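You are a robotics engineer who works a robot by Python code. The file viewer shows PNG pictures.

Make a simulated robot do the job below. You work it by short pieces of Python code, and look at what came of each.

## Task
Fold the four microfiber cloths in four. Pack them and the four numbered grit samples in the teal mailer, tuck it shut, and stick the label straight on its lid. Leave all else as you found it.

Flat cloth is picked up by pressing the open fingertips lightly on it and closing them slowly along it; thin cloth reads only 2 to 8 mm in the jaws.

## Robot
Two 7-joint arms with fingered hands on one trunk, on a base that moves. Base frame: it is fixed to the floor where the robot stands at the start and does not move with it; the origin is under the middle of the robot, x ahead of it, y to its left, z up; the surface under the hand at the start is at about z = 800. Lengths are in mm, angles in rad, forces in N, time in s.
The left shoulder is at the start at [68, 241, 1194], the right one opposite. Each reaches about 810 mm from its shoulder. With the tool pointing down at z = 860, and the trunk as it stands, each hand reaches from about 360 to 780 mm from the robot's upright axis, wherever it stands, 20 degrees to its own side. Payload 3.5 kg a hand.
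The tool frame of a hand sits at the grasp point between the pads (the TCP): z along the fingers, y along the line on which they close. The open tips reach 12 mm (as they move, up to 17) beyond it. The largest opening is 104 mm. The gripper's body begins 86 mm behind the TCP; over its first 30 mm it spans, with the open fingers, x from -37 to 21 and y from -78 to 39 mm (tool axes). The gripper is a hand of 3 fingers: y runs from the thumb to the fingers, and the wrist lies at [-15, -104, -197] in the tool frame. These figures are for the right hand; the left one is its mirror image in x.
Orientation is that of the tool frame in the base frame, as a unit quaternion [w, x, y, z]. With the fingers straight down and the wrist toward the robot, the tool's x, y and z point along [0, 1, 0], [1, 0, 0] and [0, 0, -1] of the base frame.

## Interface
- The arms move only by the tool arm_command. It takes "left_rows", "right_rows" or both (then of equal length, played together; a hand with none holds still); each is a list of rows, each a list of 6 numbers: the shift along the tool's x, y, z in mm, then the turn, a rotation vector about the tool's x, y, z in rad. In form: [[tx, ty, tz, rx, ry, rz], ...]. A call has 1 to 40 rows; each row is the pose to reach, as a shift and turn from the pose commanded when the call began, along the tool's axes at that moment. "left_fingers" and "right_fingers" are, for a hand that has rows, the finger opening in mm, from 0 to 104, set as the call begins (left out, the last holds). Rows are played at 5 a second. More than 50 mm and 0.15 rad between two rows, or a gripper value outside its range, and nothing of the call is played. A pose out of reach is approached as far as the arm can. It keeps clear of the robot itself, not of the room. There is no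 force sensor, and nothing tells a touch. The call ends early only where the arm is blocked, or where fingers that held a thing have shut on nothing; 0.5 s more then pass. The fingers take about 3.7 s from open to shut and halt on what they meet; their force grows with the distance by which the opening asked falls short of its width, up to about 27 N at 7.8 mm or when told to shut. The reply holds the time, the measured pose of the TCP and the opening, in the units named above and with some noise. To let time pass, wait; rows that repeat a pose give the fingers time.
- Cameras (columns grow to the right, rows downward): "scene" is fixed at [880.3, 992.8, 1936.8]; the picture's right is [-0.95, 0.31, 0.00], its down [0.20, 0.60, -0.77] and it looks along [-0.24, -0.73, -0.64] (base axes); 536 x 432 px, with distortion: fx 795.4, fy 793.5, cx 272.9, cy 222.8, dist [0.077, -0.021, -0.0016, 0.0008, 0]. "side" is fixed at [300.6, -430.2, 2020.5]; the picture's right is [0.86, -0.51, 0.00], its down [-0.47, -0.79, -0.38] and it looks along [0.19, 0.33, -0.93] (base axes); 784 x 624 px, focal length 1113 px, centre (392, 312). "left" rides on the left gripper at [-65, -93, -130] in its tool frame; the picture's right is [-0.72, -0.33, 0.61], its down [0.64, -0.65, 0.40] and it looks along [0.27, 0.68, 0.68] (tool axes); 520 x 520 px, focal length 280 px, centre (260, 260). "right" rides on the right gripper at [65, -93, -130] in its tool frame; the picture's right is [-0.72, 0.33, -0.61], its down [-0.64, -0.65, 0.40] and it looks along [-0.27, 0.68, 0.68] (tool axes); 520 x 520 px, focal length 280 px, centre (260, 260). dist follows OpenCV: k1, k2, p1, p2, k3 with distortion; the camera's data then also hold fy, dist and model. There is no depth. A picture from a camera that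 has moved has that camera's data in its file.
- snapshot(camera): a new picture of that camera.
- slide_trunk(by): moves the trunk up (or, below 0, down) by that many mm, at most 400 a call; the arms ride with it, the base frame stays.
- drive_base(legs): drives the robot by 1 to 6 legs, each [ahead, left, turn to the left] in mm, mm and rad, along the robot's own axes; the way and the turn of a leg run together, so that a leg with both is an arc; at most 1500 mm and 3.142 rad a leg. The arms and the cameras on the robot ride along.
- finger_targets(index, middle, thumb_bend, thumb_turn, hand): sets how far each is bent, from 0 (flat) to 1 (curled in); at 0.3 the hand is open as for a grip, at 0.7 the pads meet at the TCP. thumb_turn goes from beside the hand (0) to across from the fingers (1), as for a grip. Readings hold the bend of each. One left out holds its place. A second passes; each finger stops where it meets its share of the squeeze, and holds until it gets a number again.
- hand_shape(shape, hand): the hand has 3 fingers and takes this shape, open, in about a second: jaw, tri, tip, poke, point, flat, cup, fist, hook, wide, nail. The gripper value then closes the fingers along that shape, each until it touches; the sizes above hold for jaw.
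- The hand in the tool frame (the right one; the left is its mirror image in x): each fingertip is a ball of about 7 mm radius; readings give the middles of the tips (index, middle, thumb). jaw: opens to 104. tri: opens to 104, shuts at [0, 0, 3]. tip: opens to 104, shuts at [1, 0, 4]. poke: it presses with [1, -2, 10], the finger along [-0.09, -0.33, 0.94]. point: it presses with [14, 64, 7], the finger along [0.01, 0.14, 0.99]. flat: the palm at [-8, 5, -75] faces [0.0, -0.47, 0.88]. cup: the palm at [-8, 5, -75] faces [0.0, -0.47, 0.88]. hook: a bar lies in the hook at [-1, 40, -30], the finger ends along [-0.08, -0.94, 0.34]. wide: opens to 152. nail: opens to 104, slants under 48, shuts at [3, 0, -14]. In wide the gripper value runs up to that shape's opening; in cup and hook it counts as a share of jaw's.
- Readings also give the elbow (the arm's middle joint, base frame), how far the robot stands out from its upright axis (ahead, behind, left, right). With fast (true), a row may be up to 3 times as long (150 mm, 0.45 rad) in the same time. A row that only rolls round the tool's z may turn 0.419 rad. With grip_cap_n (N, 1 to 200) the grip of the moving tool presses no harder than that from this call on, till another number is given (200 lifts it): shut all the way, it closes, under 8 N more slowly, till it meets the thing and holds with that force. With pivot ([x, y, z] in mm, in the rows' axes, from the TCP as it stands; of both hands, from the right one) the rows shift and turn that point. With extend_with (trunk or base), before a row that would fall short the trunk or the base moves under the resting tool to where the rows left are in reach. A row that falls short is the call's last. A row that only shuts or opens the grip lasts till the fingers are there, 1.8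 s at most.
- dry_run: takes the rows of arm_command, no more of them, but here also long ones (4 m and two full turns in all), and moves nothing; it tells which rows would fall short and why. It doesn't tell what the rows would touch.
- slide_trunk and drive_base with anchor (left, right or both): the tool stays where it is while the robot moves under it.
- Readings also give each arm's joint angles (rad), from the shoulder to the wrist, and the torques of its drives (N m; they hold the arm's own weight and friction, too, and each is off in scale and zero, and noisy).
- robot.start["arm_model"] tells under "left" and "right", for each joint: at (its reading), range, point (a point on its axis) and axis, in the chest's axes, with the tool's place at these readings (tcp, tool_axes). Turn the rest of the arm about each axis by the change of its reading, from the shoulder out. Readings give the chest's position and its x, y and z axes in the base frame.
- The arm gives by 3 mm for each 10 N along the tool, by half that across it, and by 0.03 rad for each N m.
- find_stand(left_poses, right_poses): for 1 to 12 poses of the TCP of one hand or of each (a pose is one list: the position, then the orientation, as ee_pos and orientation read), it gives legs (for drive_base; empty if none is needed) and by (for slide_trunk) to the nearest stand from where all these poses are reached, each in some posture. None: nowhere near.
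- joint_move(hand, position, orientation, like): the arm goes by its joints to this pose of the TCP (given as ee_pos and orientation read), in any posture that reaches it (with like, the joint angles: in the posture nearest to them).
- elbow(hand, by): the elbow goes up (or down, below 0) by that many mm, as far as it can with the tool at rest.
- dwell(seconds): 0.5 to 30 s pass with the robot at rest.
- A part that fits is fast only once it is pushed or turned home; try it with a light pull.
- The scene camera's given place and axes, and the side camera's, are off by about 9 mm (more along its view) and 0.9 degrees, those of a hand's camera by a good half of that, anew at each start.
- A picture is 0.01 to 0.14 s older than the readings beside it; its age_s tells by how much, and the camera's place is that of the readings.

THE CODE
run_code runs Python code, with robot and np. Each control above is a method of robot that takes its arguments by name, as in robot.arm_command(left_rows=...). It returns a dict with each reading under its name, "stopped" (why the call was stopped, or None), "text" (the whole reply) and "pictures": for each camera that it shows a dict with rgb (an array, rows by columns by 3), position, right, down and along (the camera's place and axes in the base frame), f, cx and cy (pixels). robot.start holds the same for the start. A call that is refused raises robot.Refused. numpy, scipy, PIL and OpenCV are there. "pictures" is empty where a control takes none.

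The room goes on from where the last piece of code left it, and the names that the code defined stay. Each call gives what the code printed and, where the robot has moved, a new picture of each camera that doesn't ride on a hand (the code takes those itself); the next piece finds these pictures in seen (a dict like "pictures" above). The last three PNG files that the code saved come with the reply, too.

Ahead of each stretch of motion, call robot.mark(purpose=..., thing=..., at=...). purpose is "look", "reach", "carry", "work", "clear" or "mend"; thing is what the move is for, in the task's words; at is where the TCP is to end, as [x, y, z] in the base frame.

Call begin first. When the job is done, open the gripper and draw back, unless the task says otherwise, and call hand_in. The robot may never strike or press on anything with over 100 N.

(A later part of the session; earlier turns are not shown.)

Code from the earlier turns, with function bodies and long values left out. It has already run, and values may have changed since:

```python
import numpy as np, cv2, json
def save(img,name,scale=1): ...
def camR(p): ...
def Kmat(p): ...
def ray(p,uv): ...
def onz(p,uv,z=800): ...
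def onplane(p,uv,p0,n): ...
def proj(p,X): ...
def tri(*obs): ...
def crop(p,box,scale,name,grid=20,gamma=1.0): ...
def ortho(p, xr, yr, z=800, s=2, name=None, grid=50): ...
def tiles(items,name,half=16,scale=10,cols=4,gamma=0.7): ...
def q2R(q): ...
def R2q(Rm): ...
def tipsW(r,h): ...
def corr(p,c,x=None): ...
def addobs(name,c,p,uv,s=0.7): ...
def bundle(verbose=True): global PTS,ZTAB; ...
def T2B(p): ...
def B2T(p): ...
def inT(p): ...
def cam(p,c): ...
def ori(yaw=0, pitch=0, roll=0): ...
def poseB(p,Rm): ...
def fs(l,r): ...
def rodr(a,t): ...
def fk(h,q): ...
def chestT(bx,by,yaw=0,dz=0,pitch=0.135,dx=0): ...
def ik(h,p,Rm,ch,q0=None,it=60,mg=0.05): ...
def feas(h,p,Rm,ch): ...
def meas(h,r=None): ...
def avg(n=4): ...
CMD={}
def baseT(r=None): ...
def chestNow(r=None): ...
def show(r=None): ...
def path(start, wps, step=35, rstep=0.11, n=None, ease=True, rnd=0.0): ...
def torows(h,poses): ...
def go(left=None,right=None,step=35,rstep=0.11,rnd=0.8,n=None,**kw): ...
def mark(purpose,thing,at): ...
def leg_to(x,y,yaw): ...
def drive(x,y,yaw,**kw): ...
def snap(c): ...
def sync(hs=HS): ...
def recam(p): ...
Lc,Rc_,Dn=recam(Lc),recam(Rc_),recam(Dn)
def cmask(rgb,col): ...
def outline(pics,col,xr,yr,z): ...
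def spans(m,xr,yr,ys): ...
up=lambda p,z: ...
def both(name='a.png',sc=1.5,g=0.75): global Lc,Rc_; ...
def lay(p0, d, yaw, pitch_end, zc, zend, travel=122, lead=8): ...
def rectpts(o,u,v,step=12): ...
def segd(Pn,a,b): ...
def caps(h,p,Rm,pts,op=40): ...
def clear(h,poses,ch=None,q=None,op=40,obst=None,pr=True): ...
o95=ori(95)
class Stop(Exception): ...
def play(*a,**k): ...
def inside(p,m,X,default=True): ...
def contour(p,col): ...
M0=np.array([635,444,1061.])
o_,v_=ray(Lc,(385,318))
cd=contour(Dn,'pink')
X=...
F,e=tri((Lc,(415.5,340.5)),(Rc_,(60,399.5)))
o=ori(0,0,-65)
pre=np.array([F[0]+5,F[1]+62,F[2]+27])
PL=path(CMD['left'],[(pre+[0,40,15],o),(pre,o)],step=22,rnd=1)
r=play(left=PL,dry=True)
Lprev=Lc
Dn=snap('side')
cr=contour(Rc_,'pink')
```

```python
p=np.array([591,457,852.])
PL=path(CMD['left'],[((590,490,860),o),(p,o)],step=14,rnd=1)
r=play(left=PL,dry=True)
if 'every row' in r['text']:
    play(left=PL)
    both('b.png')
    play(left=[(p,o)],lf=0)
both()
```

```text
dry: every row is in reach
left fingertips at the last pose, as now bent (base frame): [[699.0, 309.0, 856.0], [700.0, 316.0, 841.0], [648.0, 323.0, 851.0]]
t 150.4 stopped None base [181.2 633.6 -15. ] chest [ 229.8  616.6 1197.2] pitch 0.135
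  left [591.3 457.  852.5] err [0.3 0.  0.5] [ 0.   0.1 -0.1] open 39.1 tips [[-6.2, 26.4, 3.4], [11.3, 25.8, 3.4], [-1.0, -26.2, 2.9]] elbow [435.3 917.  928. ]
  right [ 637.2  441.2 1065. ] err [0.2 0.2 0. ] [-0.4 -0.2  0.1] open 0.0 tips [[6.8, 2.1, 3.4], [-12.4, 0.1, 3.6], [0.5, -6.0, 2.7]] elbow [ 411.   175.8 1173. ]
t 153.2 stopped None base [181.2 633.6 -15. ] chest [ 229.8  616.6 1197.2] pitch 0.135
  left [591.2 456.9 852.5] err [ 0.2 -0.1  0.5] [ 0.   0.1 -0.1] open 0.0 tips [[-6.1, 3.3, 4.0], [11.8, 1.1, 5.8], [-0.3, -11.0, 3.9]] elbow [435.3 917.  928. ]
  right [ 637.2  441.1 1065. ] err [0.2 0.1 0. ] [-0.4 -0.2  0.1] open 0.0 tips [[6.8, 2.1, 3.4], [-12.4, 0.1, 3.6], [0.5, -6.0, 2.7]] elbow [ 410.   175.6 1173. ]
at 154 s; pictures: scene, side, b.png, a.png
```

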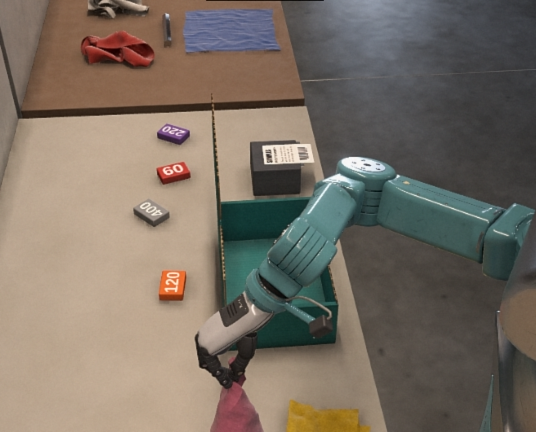

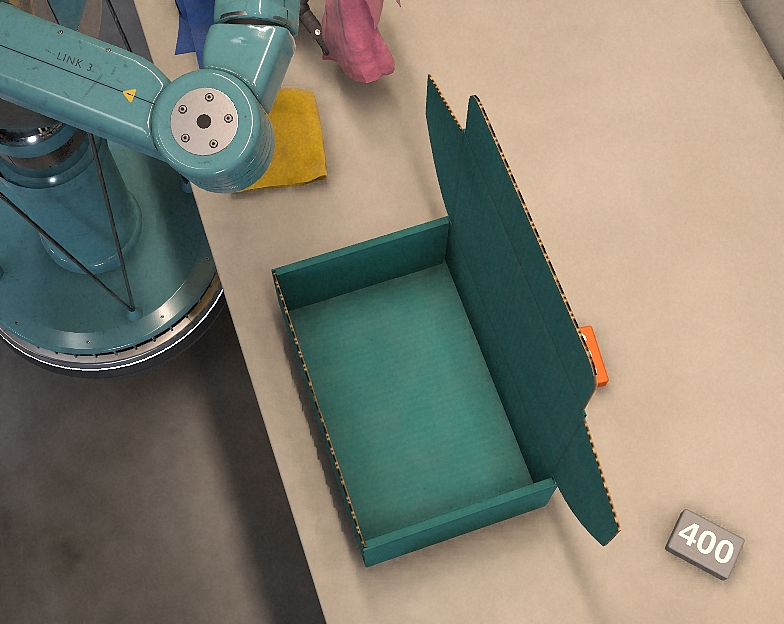

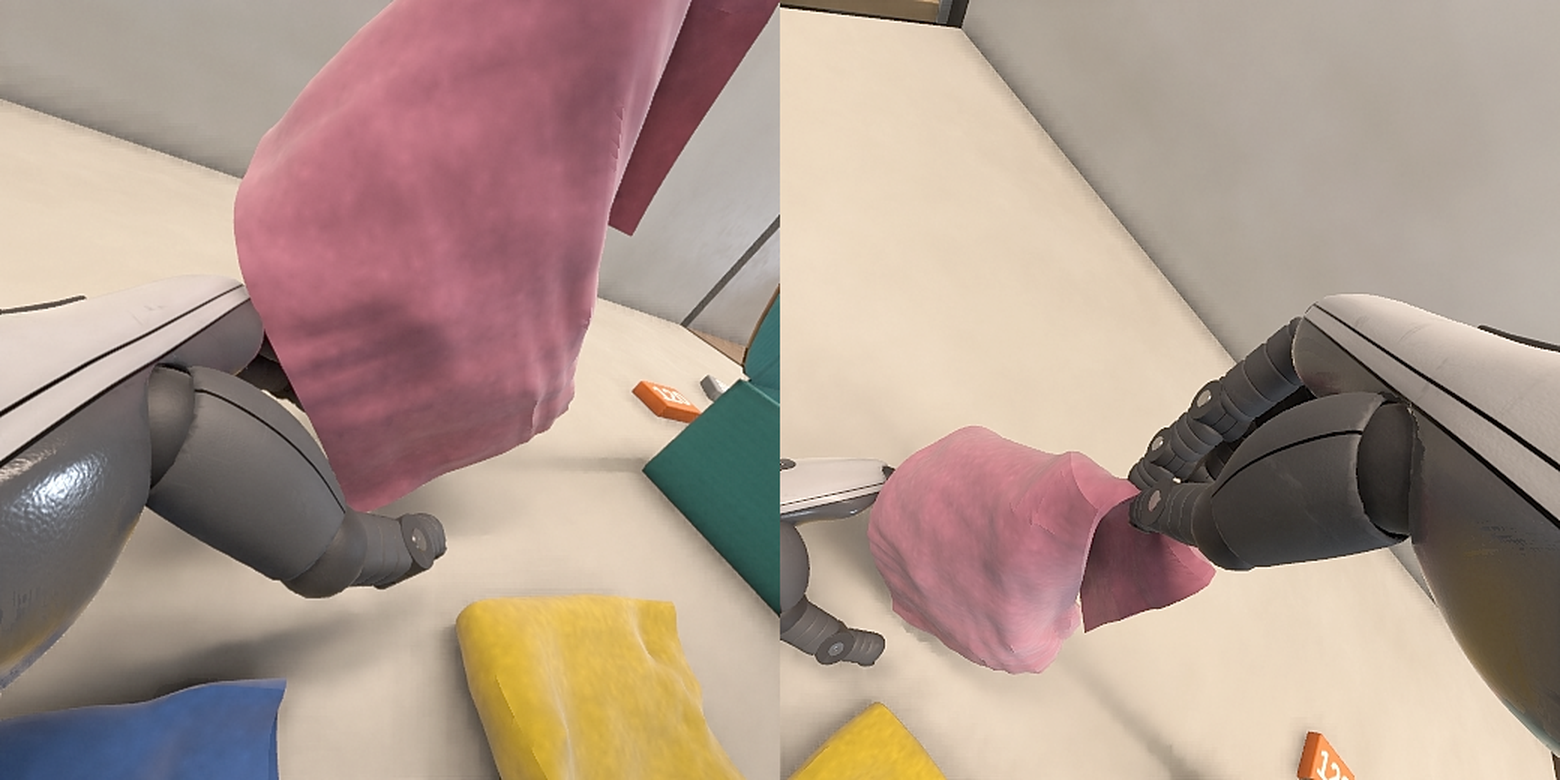

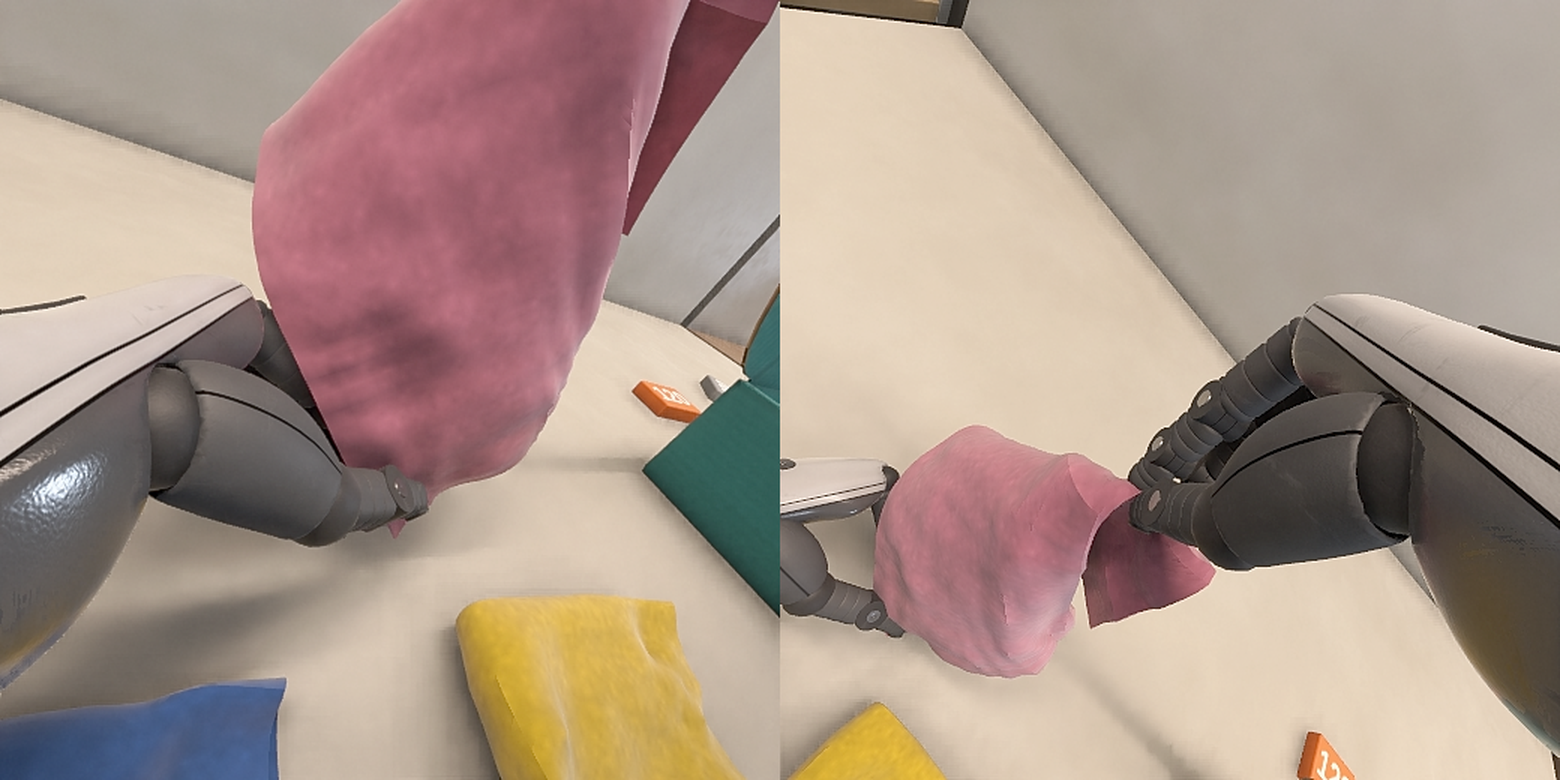

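```python
wl=[((600,515,880),ori(0,0,-62)),((612,580,935),ori(-3,0,-50)),((625,622,1010),ori(-6,0,-28)),((637,620,1082),ori(-8,0,-5))]
wr=[((637,441,1058),ori(10)),((637,441,1035),ori(10)),((637,441,990),ori(8))]
n=20
PL=path(CMD['left'],wl,n=n,rnd=0.8);PR=path(CMD['right'],wr,n=n,rnd=0.8)
print([round(np.linalg.norm(a[0]-b[0])) for a,b in zip(PL,PR)])
r=play(PL,PR,dry=True)
if 'every row' in r['text']: play(PL,PR)
both()
```

```text
[213, 202, 194, 186, 179, 175, 172, 171, 170, 169, 171, 175, 178, 181, 183, 185, 189, 195, 199, 201]
dry: every row is in reach
left fingertips at the last pose, as now bent (base frame): [[753.0, 464.0, 1080.0], [758.0, 480.0, 1077.0], [747.0, 472.0, 1079.0]]
right fingertips at the last pose, as now bent (base frame): [[719.0, 302.0, 986.0], [715.0, 283.0, 986.0], [710.0, 295.0, 987.0]]
t 160.7 stopped None base [181.2 633.6 -15. ] chest [ 229.8  616.6 1196.8] pitch 0.135
  left [ 637.   619.9 1082.3] err [-0.  -0.1  0.3] [-0.1  0.1 -0.2] open 0.0 tips [[-5.8, 0.9, 2.5], [10.2, -1.5, 3.4], [-0.2, -6.6, 2.5]] elbow [ 603.   927.1 1196. ]
  right [636.8 441.3 990.5] err [-0.2  0.3  0.5] [ 0.1 -0.1  0. ] open 0.0 tips [[6.8, 2.1, 3.4], [-12.4, 0.1, 3.6], [0.5, -6.0, 2.7]] elbow [ 399.2  173.2 1130. ]
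at 162 s; pictures: scene, side, a.png
```

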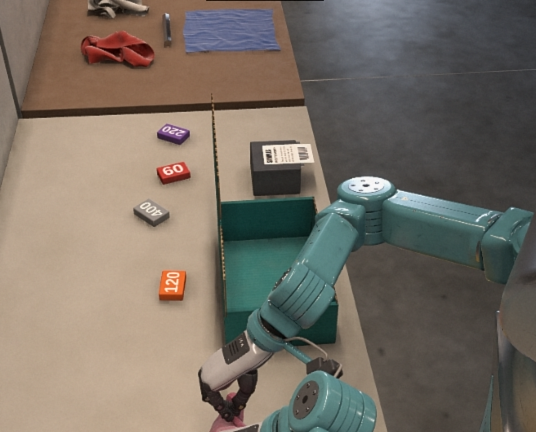

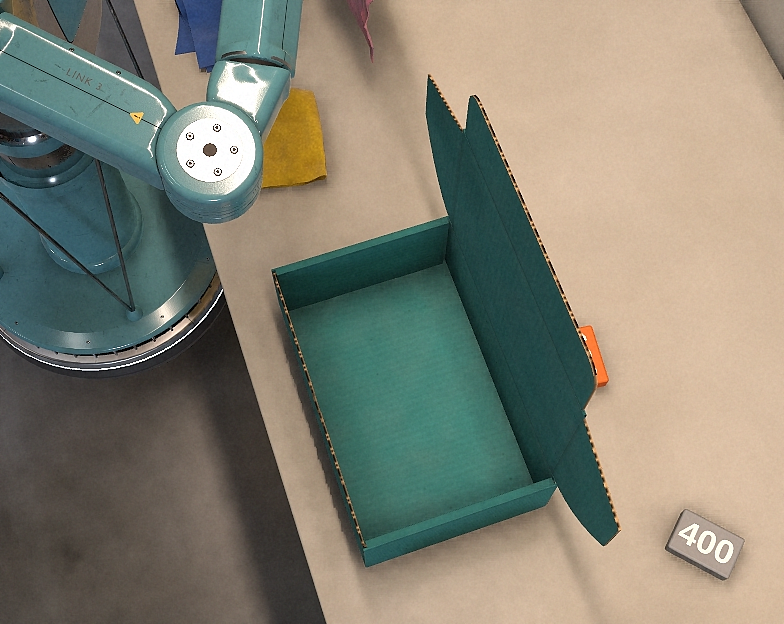

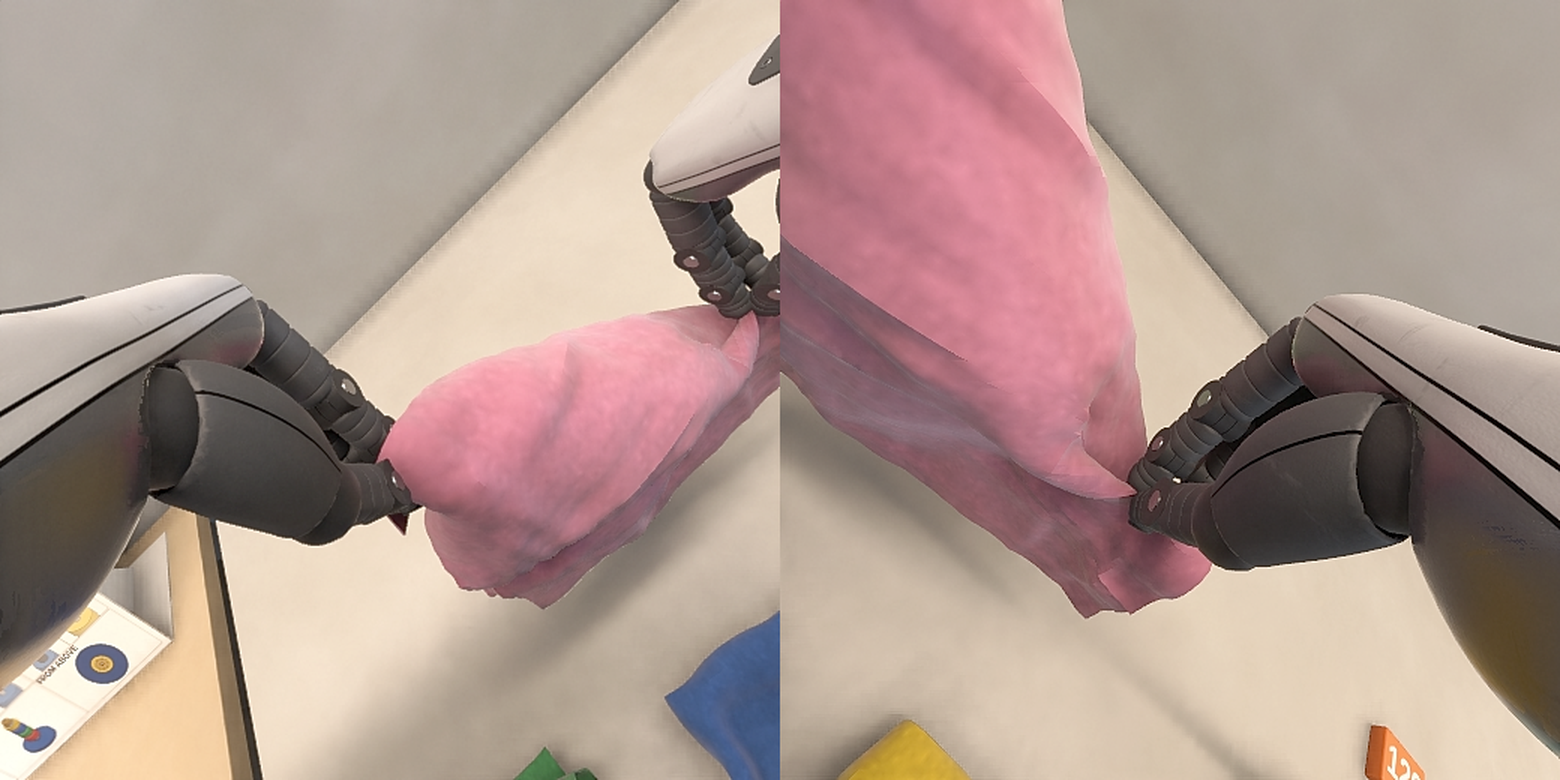

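```python
print([onplane(Lc,(362,405),(x,0,0),(1,0,0)) for x in (615,630)],[onplane(Rc_,(205,411),(0,y,0),(0,1,0)) for y in (400,420)])
oL,oR=ori(-8),ori(8)
wl=[((606,620,1048),oL),((650,620,1000),oL),((738,620,916),oL),((790,620,865),ori(-8,-5)),((840,619,824),ori(-8,-10))]
wr=[((606,441,956),oR),((650,441,908),oR),((738,441,827),oR)]
PL=path(CMD['left'],wl[:3],n=14,rnd=0.6,ease=False);PR=path(CMD['right'],wr,n=14,rnd=0.6,ease=False)
PL+=path(PL[-1],wl[3:],n=9,rnd=0.5)
PR+=[PR[-1]]*9
print([round(np.linalg.norm(a[0]-b[0])) for a,b in zip(PL,PR)]);clear('right',PR)
r=play(PL,PR,dry=True)
if 'every row' in r['text']: play(PL,PR)
both()
a=ortho(Lc,(550,900),(370,720),z=804,s=2);b=ortho(Rc_,(550,900),(370,720),z=804,s=2);save(np.hstack([a,b]),'b.png')
```

```text
[array([615. , 639.3, 879.2]), array([630. , 651. , 812.6])] [array([618.5, 400. , 894.7]), array([602.7, 420. , 942.2])]
[201, 201, 201, 201, 201, 201, 201, 201, 201, 200, 200, 200, 200, 200, 197, 193, 191, 190, 191, 194, 199, 203, 205]
right clear {'lid': (86, 'fore', 22), 'walls': (114, 'elbow', 11), 'disp': (453, 'elbow', 3)} ikerr 0.0
dry: every row is in reach
left fingertips at the last pose, as now bent (base frame): [[951.0, 419.0, 821.0], [955.0, 436.0, 821.0], [946.0, 428.0, 823.0]]
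right fingertips at the last pose, as now bent (base frame): [[818.0, 280.0, 823.0], [814.0, 261.0, 823.0], [809.0, 273.0, 824.0]]
t 167.7 stopped None base [181.2 633.6 -15. ] chest [ 229.5  616.4 1197.9] pitch 0.134
  left [840.3 617.9 824.7] err [ 0.3 -1.1  0.7] [ 0.1 -0.2 -0.2] open 0.0 tips [[-6.3, 1.0, 3.7], [10.2, -1.5, 3.4], [-0.2, -6.6, 2.5]] elbow [ 602.4  850.2 1112. ]
  right [737.7 440.7 827. ] err [-0.3 -0.3  0. ] [ 0.1 -0.1  0. ] open 0.0 tips [[6.8, 2.1, 3.4], [-12.4, 0.1, 3.6], [0.5, -6.0, 2.7]] elbow [ 421.   237.3 1066. ]
at 168 s; pictures: scene, side, a.png, b.png
```

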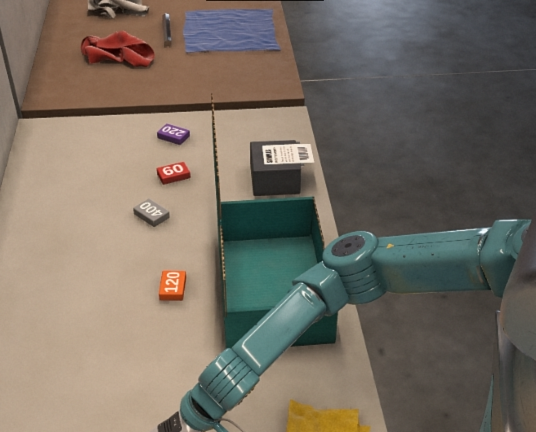

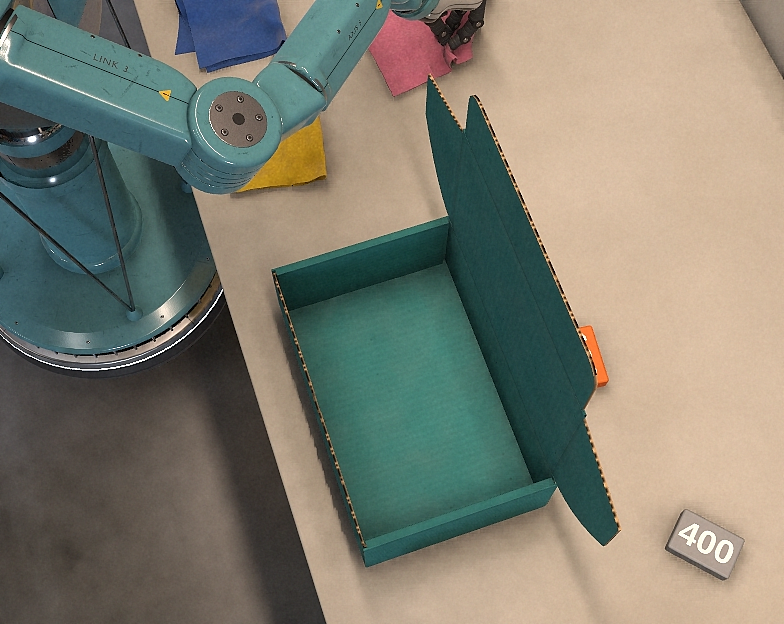

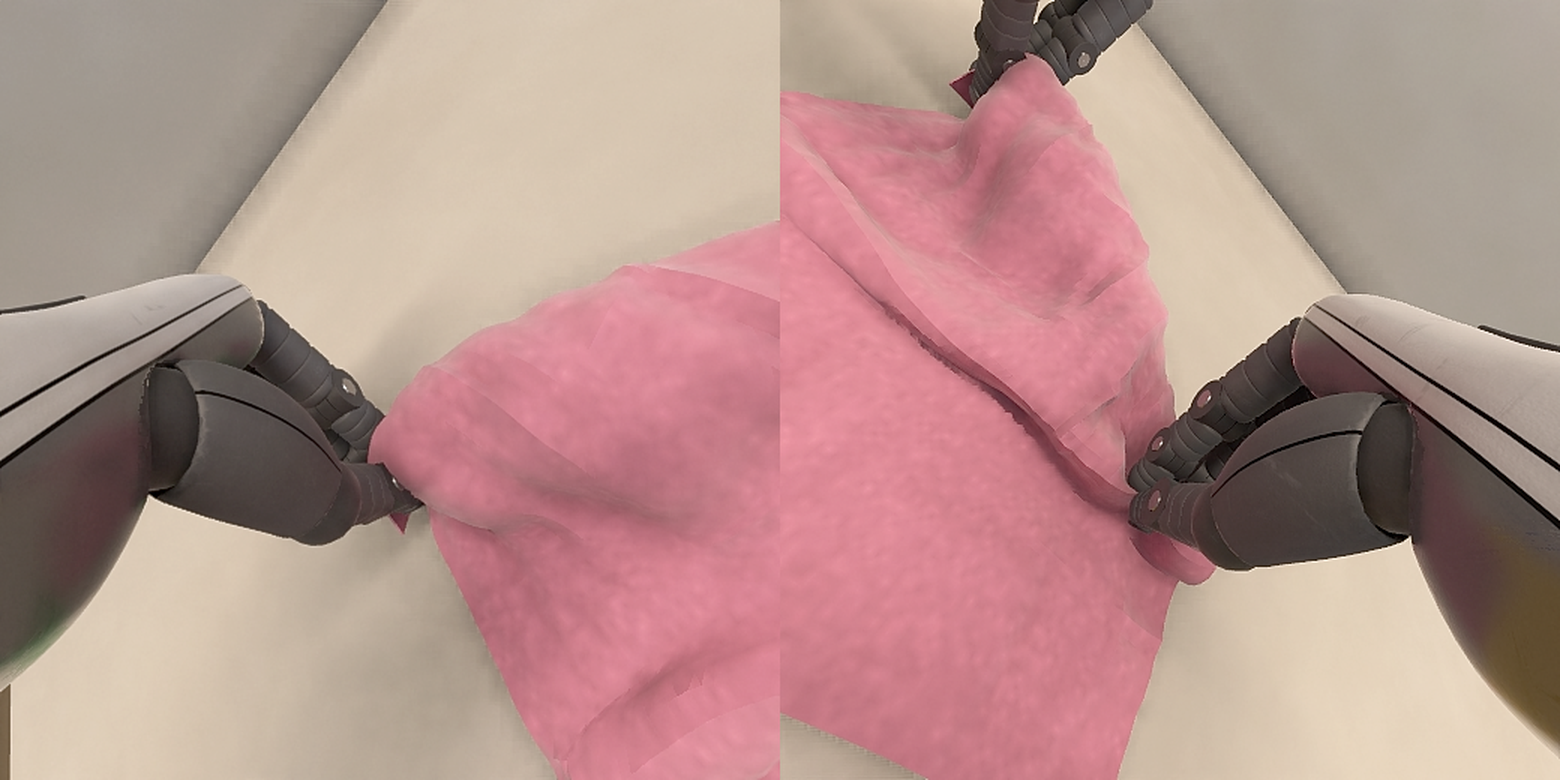

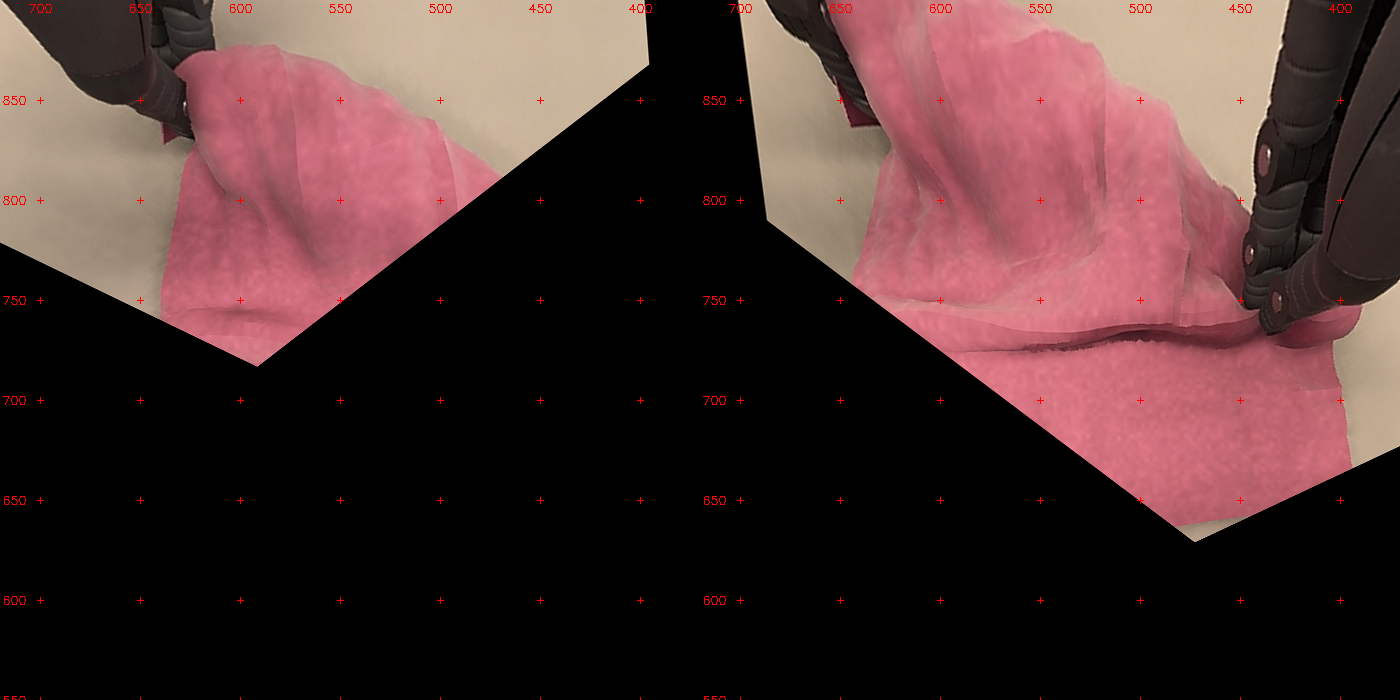

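```python
pL=CMD['left']
wl=[(pL[0]+[3,15,30],pL[1]),((800,640,895),oL),((725,620,890),oL)]
PL=[pL]*4+path(pL,wl,step=25,rnd=0.8)
r=play(left=PL,dry=True)
if 'every row' in r['text']: play(left=PL,lf=42)
both()
a=ortho(Lc,(550,900),(370,720),z=803,s=2);b=ortho(Rc_,(550,900),(370,720),z=803,s=2);save(np.hstack([a,b]),'b.png')
```

```text
dry: every row is in reach
left fingertips at the last pose, as now bent (base frame): [[840.0, 445.0, 886.0], [844.0, 461.0, 886.0], [834.0, 453.0, 887.0]]
t 172.3 stopped None base [181.2 633.6 -15. ] chest [ 229.7  616.6 1197.7] pitch 0.135
  left [724.9 619.5 890.1] err [-0.1 -0.5  0.1] [-0.1  0.1 -0.2] open 43.2 tips [[-5.4, 27.8, 4.2], [11.3, 28.4, 3.8], [-0.1, -29.3, 3.4]] elbow [ 597.6  923.8 1137. ]
  right [737.7 440.8 826.9] err [-0.3 -0.2 -0.1] [ 0.1 -0.1  0. ] open 0.0 tips [[6.8, 2.1, 3.4], [-12.4, 0.1, 3.6], [0.5, -6.0, 2.7]] elbow [ 421.   237.3 1066. ]
at 172 s; pictures: scene, side, a.png, b.png
```

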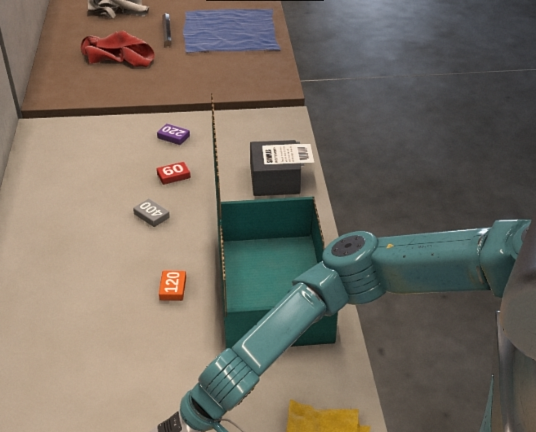

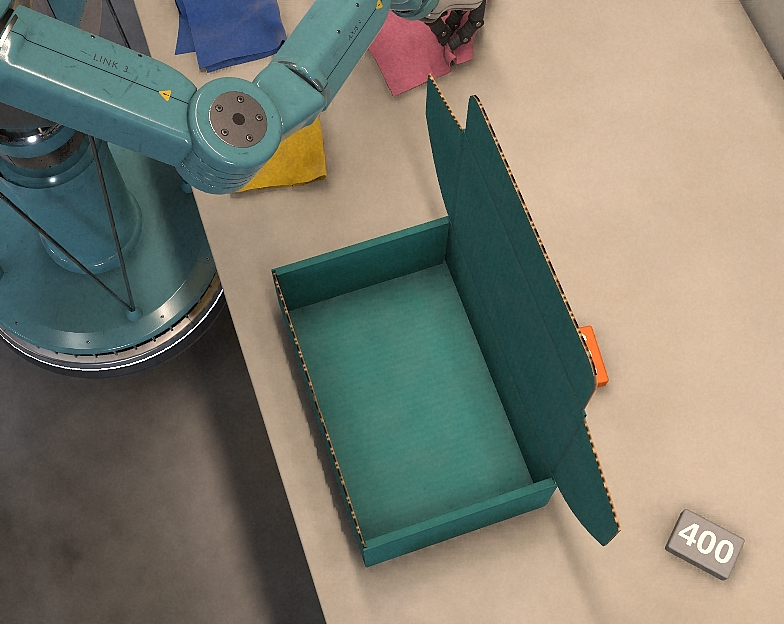

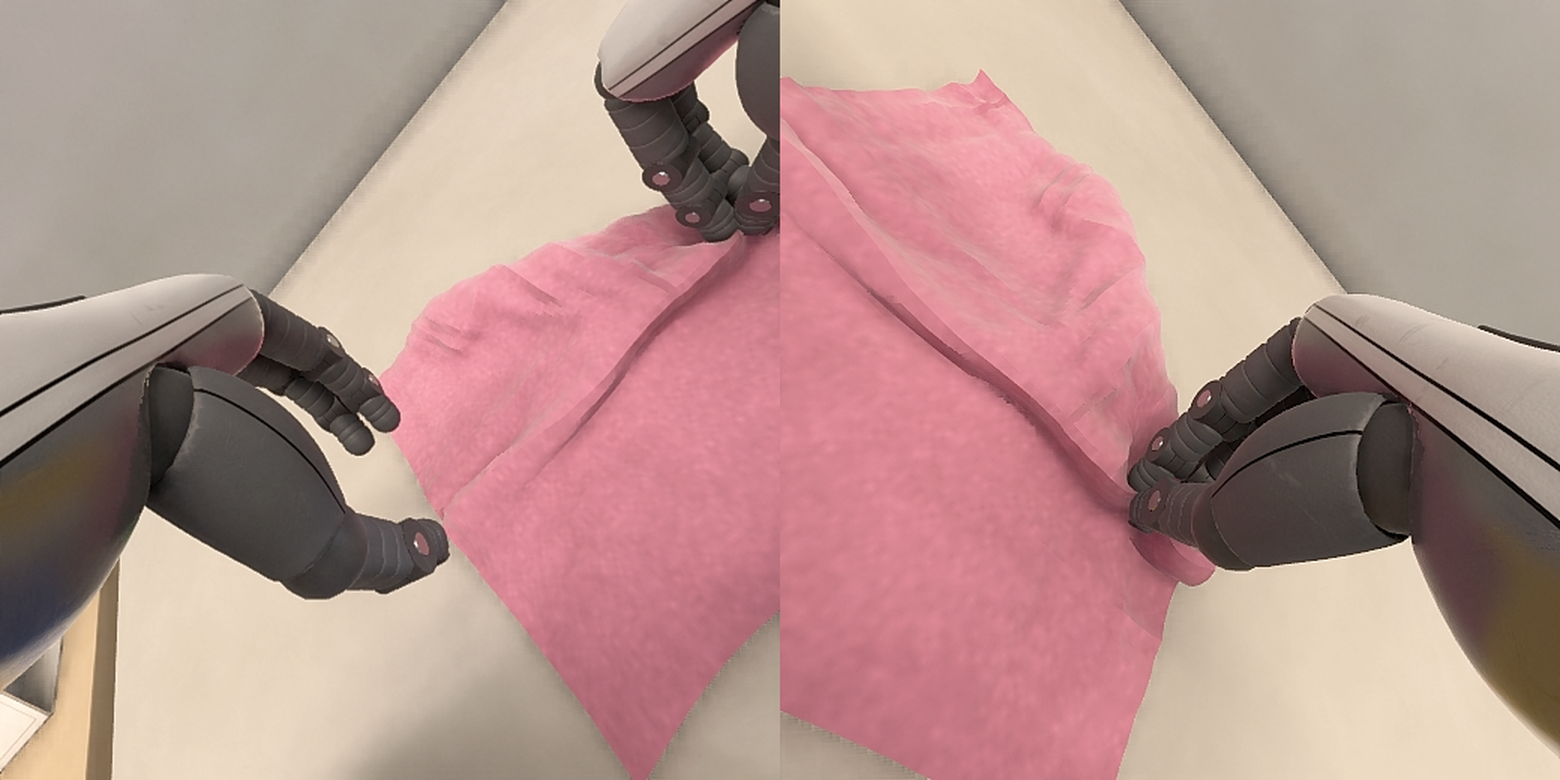

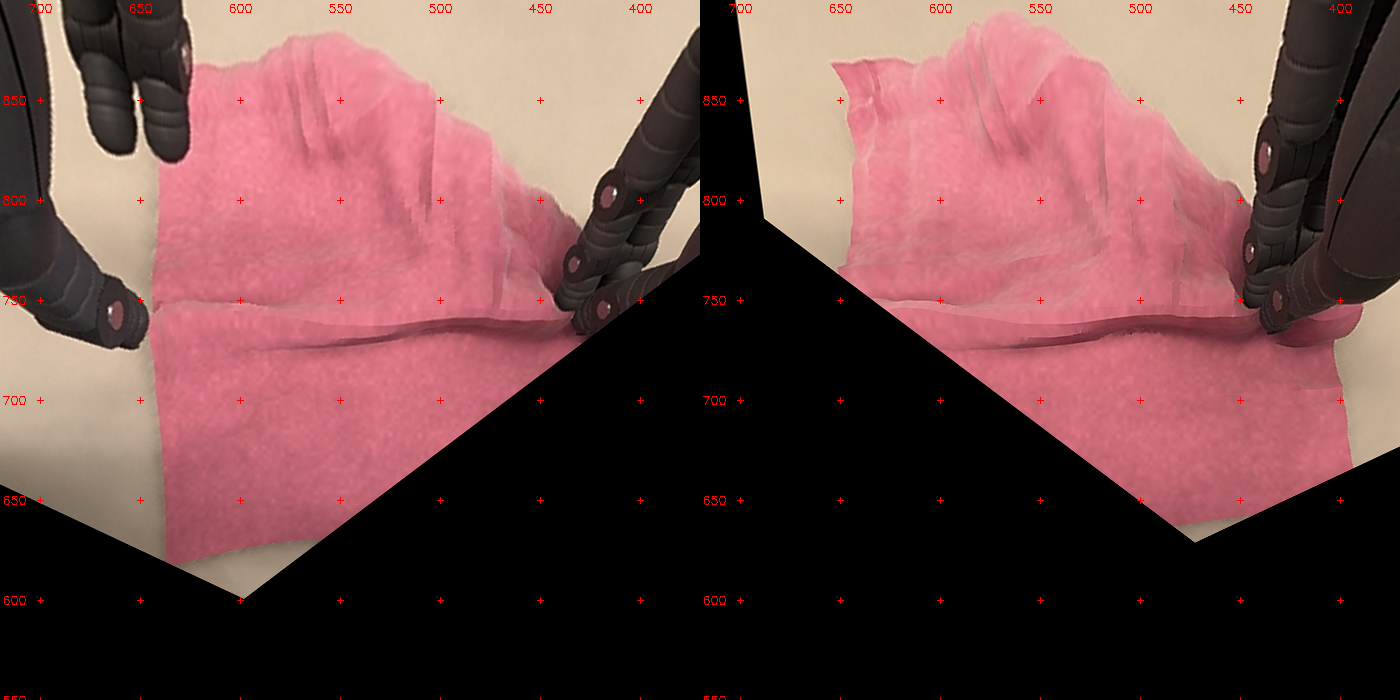

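```python
oL=ori(-12);pl=np.array([741,612,811.2])
PL=path(CMD['left'],[(up(pl,10),oL)],step=22)+[(up(pl,2.5),oL),(pl,oL)]
r=play(left=PL,dry=True)
if 'every row' in r['text']:
    play(left=PL)
    play(left=[(pl,oL)],lf=0)
both()
```

```text
dry: every row is in reach
left fingertips at the last pose, as now bent (base frame): [[878.0, 422.0, 808.0], [885.0, 438.0, 808.0], [828.0, 451.0, 809.0]]
t 173.8 stopped None base [181.2 633.6 -15. ] chest [ 229.4  616.7 1198. ] pitch 0.134
  left [741.4 611.4 812.7] err [ 0.4 -0.6  1.5] [ 0.1  0.1 -0.1] open 43.2 tips [[-5.4, 27.8, 4.2], [11.3, 28.4, 3.8], [-0.1, -29.3, 3.4]] elbow [ 592.   907.3 1101. ]
  right [737.9 440.6 827.4] err [-0.1 -0.4  0.4] [ 0.1 -0.1  0. ] open 0.0 tips [[6.8, 2.1, 3.4], [-12.4, 0.1, 3.6], [0.5, -6.0, 2.7]] elbow [ 421.   237.3 1066. ]
t 176.8 stopped None base [181.2 633.6 -15. ] chest [ 229.1  616.7 1198. ] pitch 0.134
  left [741.4 611.1 813.7] err [ 0.4 -0.9  2.5] [ 0.1 -0.1 -0.1] open 0.0 tips [[-6.7, 4.3, 3.9], [9.8, 2.2, 5.3], [-0.4, -7.9, 4.6]] elbow [ 592.   907.3 1101. ]
  right [737.6 440.7 827.4] err [-0.4 -0.3  0.4] [ 0.1 -0.1  0. ] open 0.0 tips [[6.8, 2.1, 3.4], [-12.4, 0.1, 3.6], [0.5, -6.0, 2.7]] elbow [ 421.   237.3 1066. ]
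at 177 s; pictures: scene, side, a.png
```

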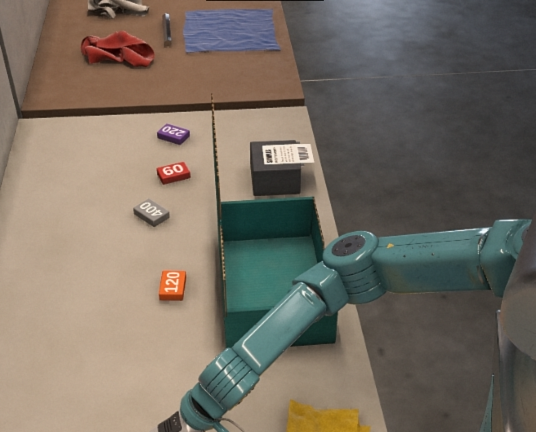

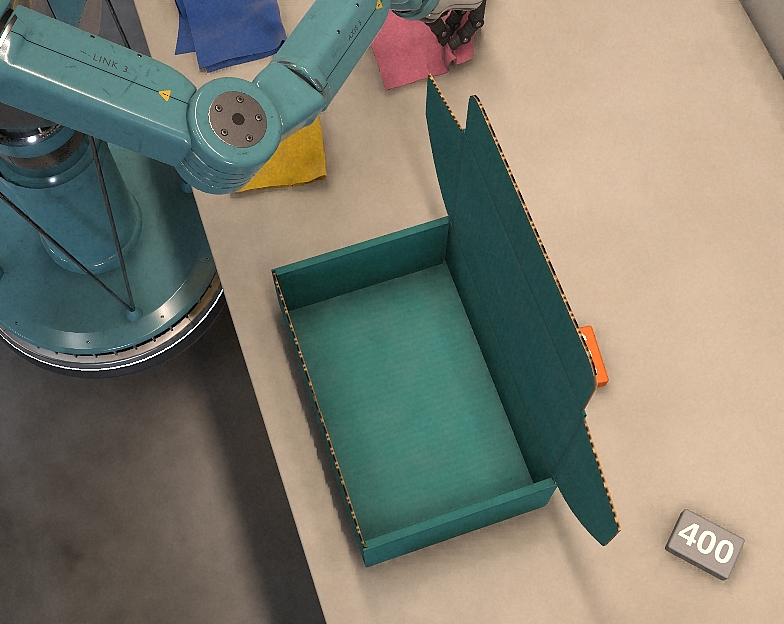

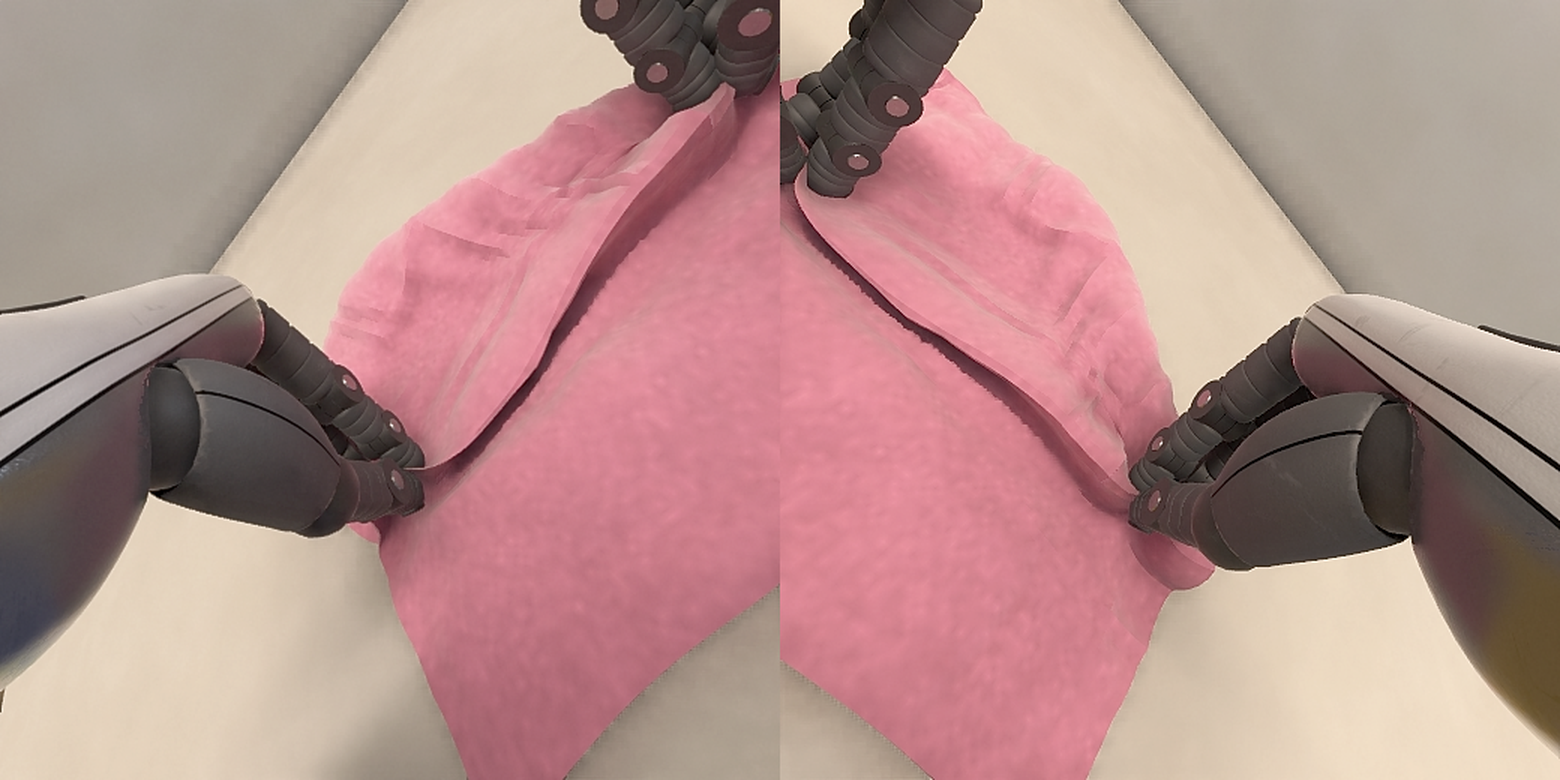

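```python
mark('work','pink microfiber cloth',(625,442,950))
wl=[((740,610,835),oL),((725,610,925),oL),((680,610,958),oL),((622,610,952),oL)]
wr=[((738,441,838),oR),((725,441,925),oR),((680,441,958),oR),((622,441,952),oR)]
PL=path(CMD['left'],wl[:1],n=2,ease=False);PR=path(CMD['right'],wr[:1],n=2,ease=False)
PL+=path(PL[-1],wl[1:],n=12,rnd=1);PR+=path(PR[-1],wr[1:],n=12,rnd=1)
r=play(PL,PR,dry=True)
if 'every row' in r['text']: play(PL,PR)
both();Dn=snap('side');crop(Dn,(300,0,440,120),6,'c.png');
```

```text
dry: every row is in reach
left fingertips at the last pose, as now bent (base frame): [[738.0, 455.0, 948.0], [744.0, 473.0, 947.0], [731.0, 466.0, 948.0]]
right fingertips at the last pose, as now bent (base frame): [[704.0, 305.0, 948.0], [701.0, 286.0, 948.0], [696.0, 298.0, 949.0]]
t 180.4 stopped None base [181.2 633.6 -15. ] chest [ 229.9  616.5 1196.9] pitch 0.135
  left [622.4 609.8 952.6] err [ 0.4 -0.2  0.6] [ 0.2  0.1 -0. ] open 0.0 tips [[-7.1, 3.1, 4.7], [12.1, 0.5, 4.0], [0.8, -6.8, 4.3]] elbow [ 605.   913.2 1165. ]
  right [621.8 440.8 951.6] err [-0.2 -0.2 -0.4] [ 0.1 -0.2  0. ] open 0.0 tips [[6.8, 2.1, 3.4], [-12.4, 0.1, 3.6], [0.5, -6.0, 2.7]] elbow [ 387.4  166.5 1113. ]
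at 182 s; pictures: scene, side, a.png, c.png
```

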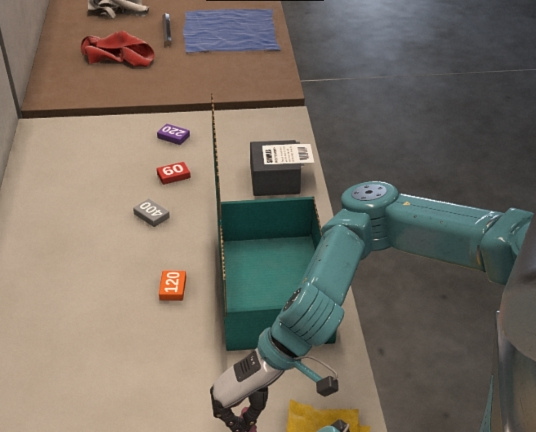

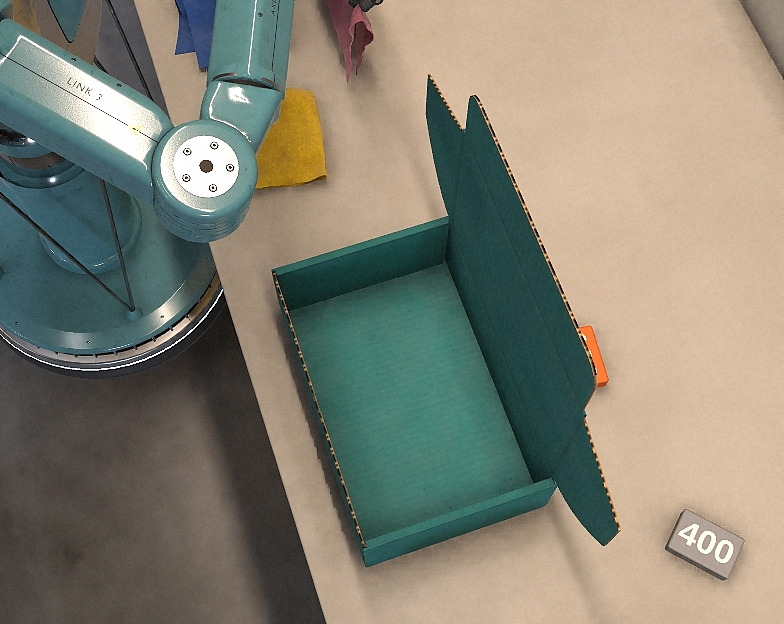

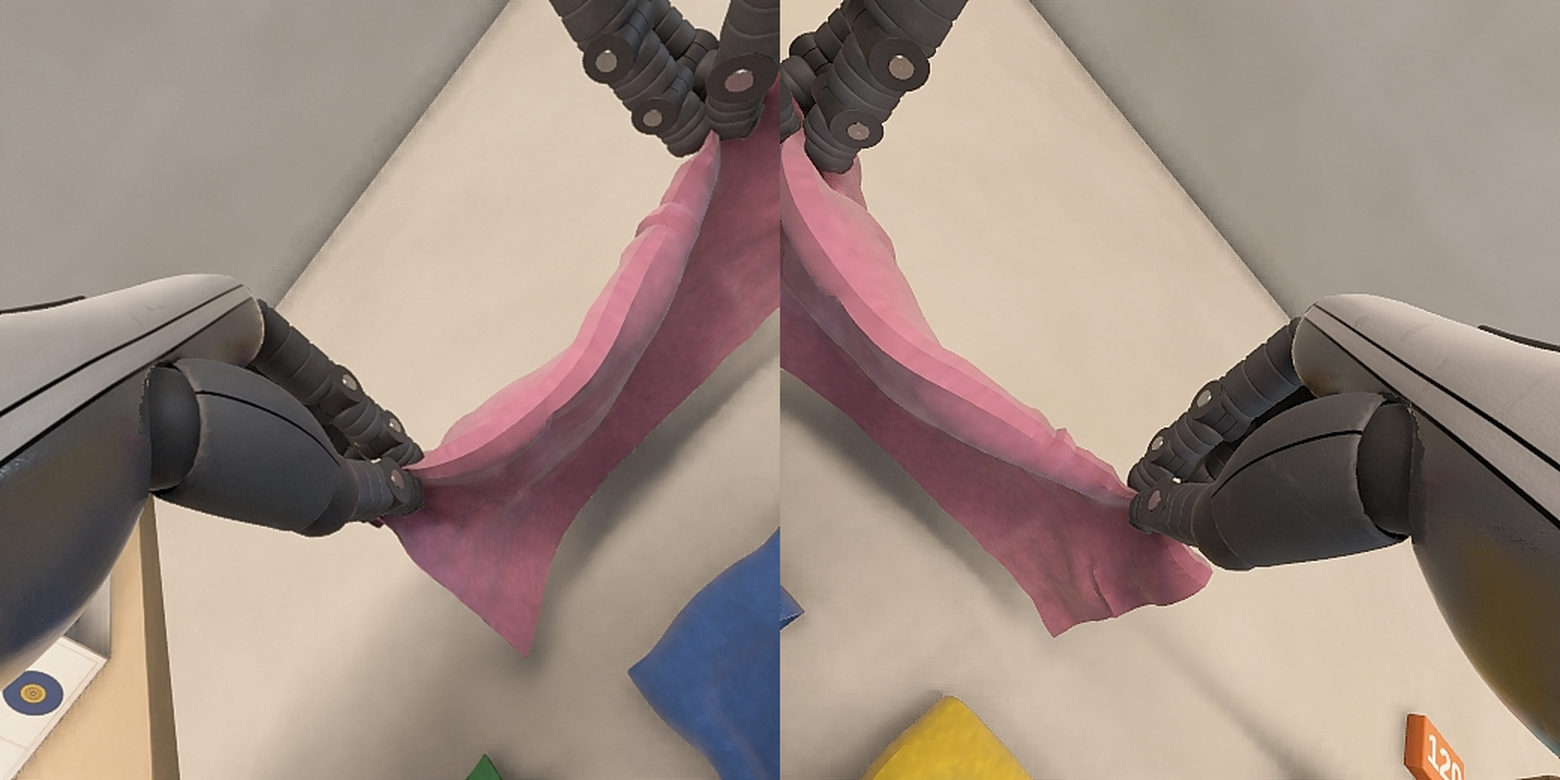

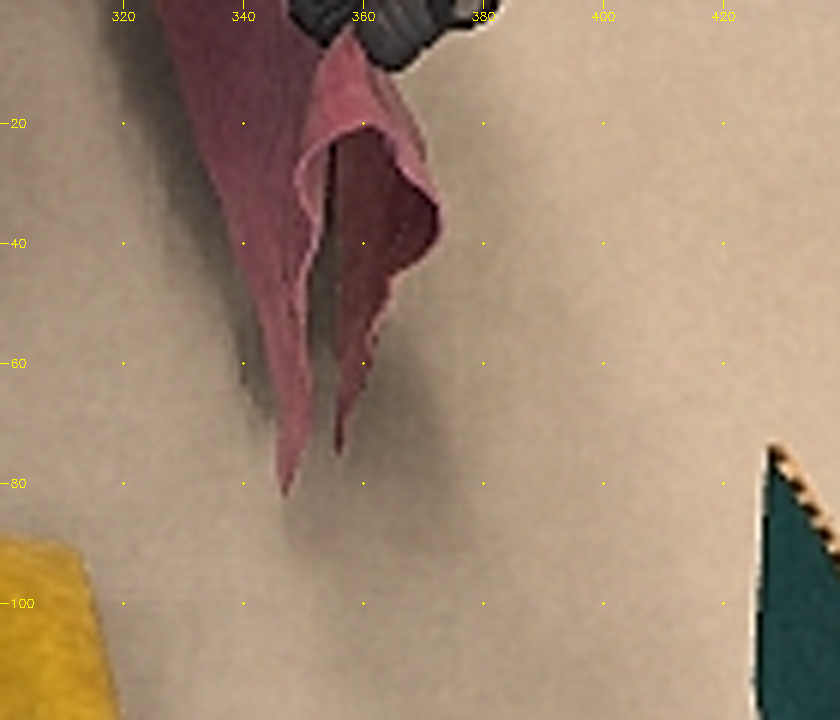

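```python
wl=lay((619,612),(1,0),-12,-12,924,821,124);wr=lay((619,440),(1,0),8,-12,924,821,124)
clear('right',path(CMD['right'],wr));print(feas('right',(700,518,811),o95,chestNow())[1])
r=go(left=wl,right=wr,step=16,dry=True)
if 'every row' in r['text']:
    go(left=wl,right=wr,step=16)
    both('c.png')
    pR,pL=CMD['right'],CMD['left']
    wr=[(pR[0]+[-3,0,35],pR[1]),((712,480,895),ori(45)),((695,515,890),o95)]
    wl=[(pL[0]+[-3,0,35],pL[1]),((720,705,930),ori(-25))]
    n=max(len(path(pR,wr)),len(path(pL,wl)))
    PR=[pR]*4+path(pR,wr,n=n,rnd=0.8);PL=[pL]*4+path(pL,wl,n=n-6,rnd=0.8)
    clear('right',PR)
    r=play(PL,PR,dry=True)
    if 'every row' in r['text']:
        mark('clear','pink microfiber cloth',PR[-1][0])
        play(PL,PR,lf=40,rf=42)
    both()
    a=ortho(Lc,(550,850),(350,720),z=804,s=2);b=ortho(Rc_,(550,850),(350,720),z=804,s=2);save(np.hstack([a,b]),'b.png')
```

```text
right clear {'lid': (79, 'fore', 5), 'walls': (128, 'elbow', 3), 'disp': (452, 'elbow', 0)} ikerr 0.0
0.06114699855101306
dry: every row is in reach
left fingertips at the last pose, as now bent (base frame): [[856.0, 432.0, 817.0], [862.0, 450.0, 817.0], [850.0, 442.0, 819.0]]
right fingertips at the last pose, as now bent (base frame): [[821.0, 278.0, 817.0], [818.0, 259.0, 817.0], [813.0, 271.0, 819.0]]
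t 184.9 stopped None base [181.2 633.6 -15. ] chest [ 229.7  616.5 1197.3] pitch 0.135
  left [743.1 611.3 821.2] err [ 0.1 -0.7  0.2] [-0.2 -0.4  0.1] open 0.0 tips [[-6.9, 3.6, 4.0], [11.7, 1.3, 5.4], [0.8, -6.8, 4.3]] elbow [ 599.1  893.5 1114. ]
  right [743.6 439.8 821.3] err [ 0.6 -0.2  0.3] [-0.1 -0.3  0.1] open 0.0 tips [[6.8, 2.1, 3.4], [-12.4, 0.1, 3.6], [0.5, -6.0, 2.7]] elbow [ 446.7  274.7 1081. ]
right clear {'lid': (64, 'fore', 15), 'walls': (139, 'elbow', 11), 'disp': (502, 'elbow', 11)} ikerr 0.1
dry: every row is in reach
left fingertips at the last pose, as now bent (base frame): [[853.0, 527.0, 926.0], [862.0, 544.0, 925.0], [848.0, 539.0, 926.0]]
right fingertips at the last pose, as now bent (base frame): [[782.0, 357.0, 886.0], [801.0, 353.0, 886.0], [788.0, 349.0, 887.0]]
t 190.4 stopped None base [181.2 633.6 -15. ] chest [ 229.8  616.4 1196.7] pitch 0.135
  left [720.4 704.5 930.4] err [ 0.4 -0.5  0.4] [ 0.2  0.1 -0.2] open 40.3 tips [[-5.9, 26.9, 4.7], [10.6, 27.0, 3.8], [0.1, -27.0, 2.4]] elbow [ 551.6 1026.4 1172. ]
  right [695.1 515.  890.3] err [0.1 0.  0.3] [ 0.1 -0.2  0.1] open 42.5 tips [[6.0, 27.0, 3.8], [-10.4, 28.3, 3.7], [-0.2, -30.1, 2.5]] elbow [ 462.9  298.7 1098. ]
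at 190 s; pictures: scene, side, c.png, a.png, b.png
```

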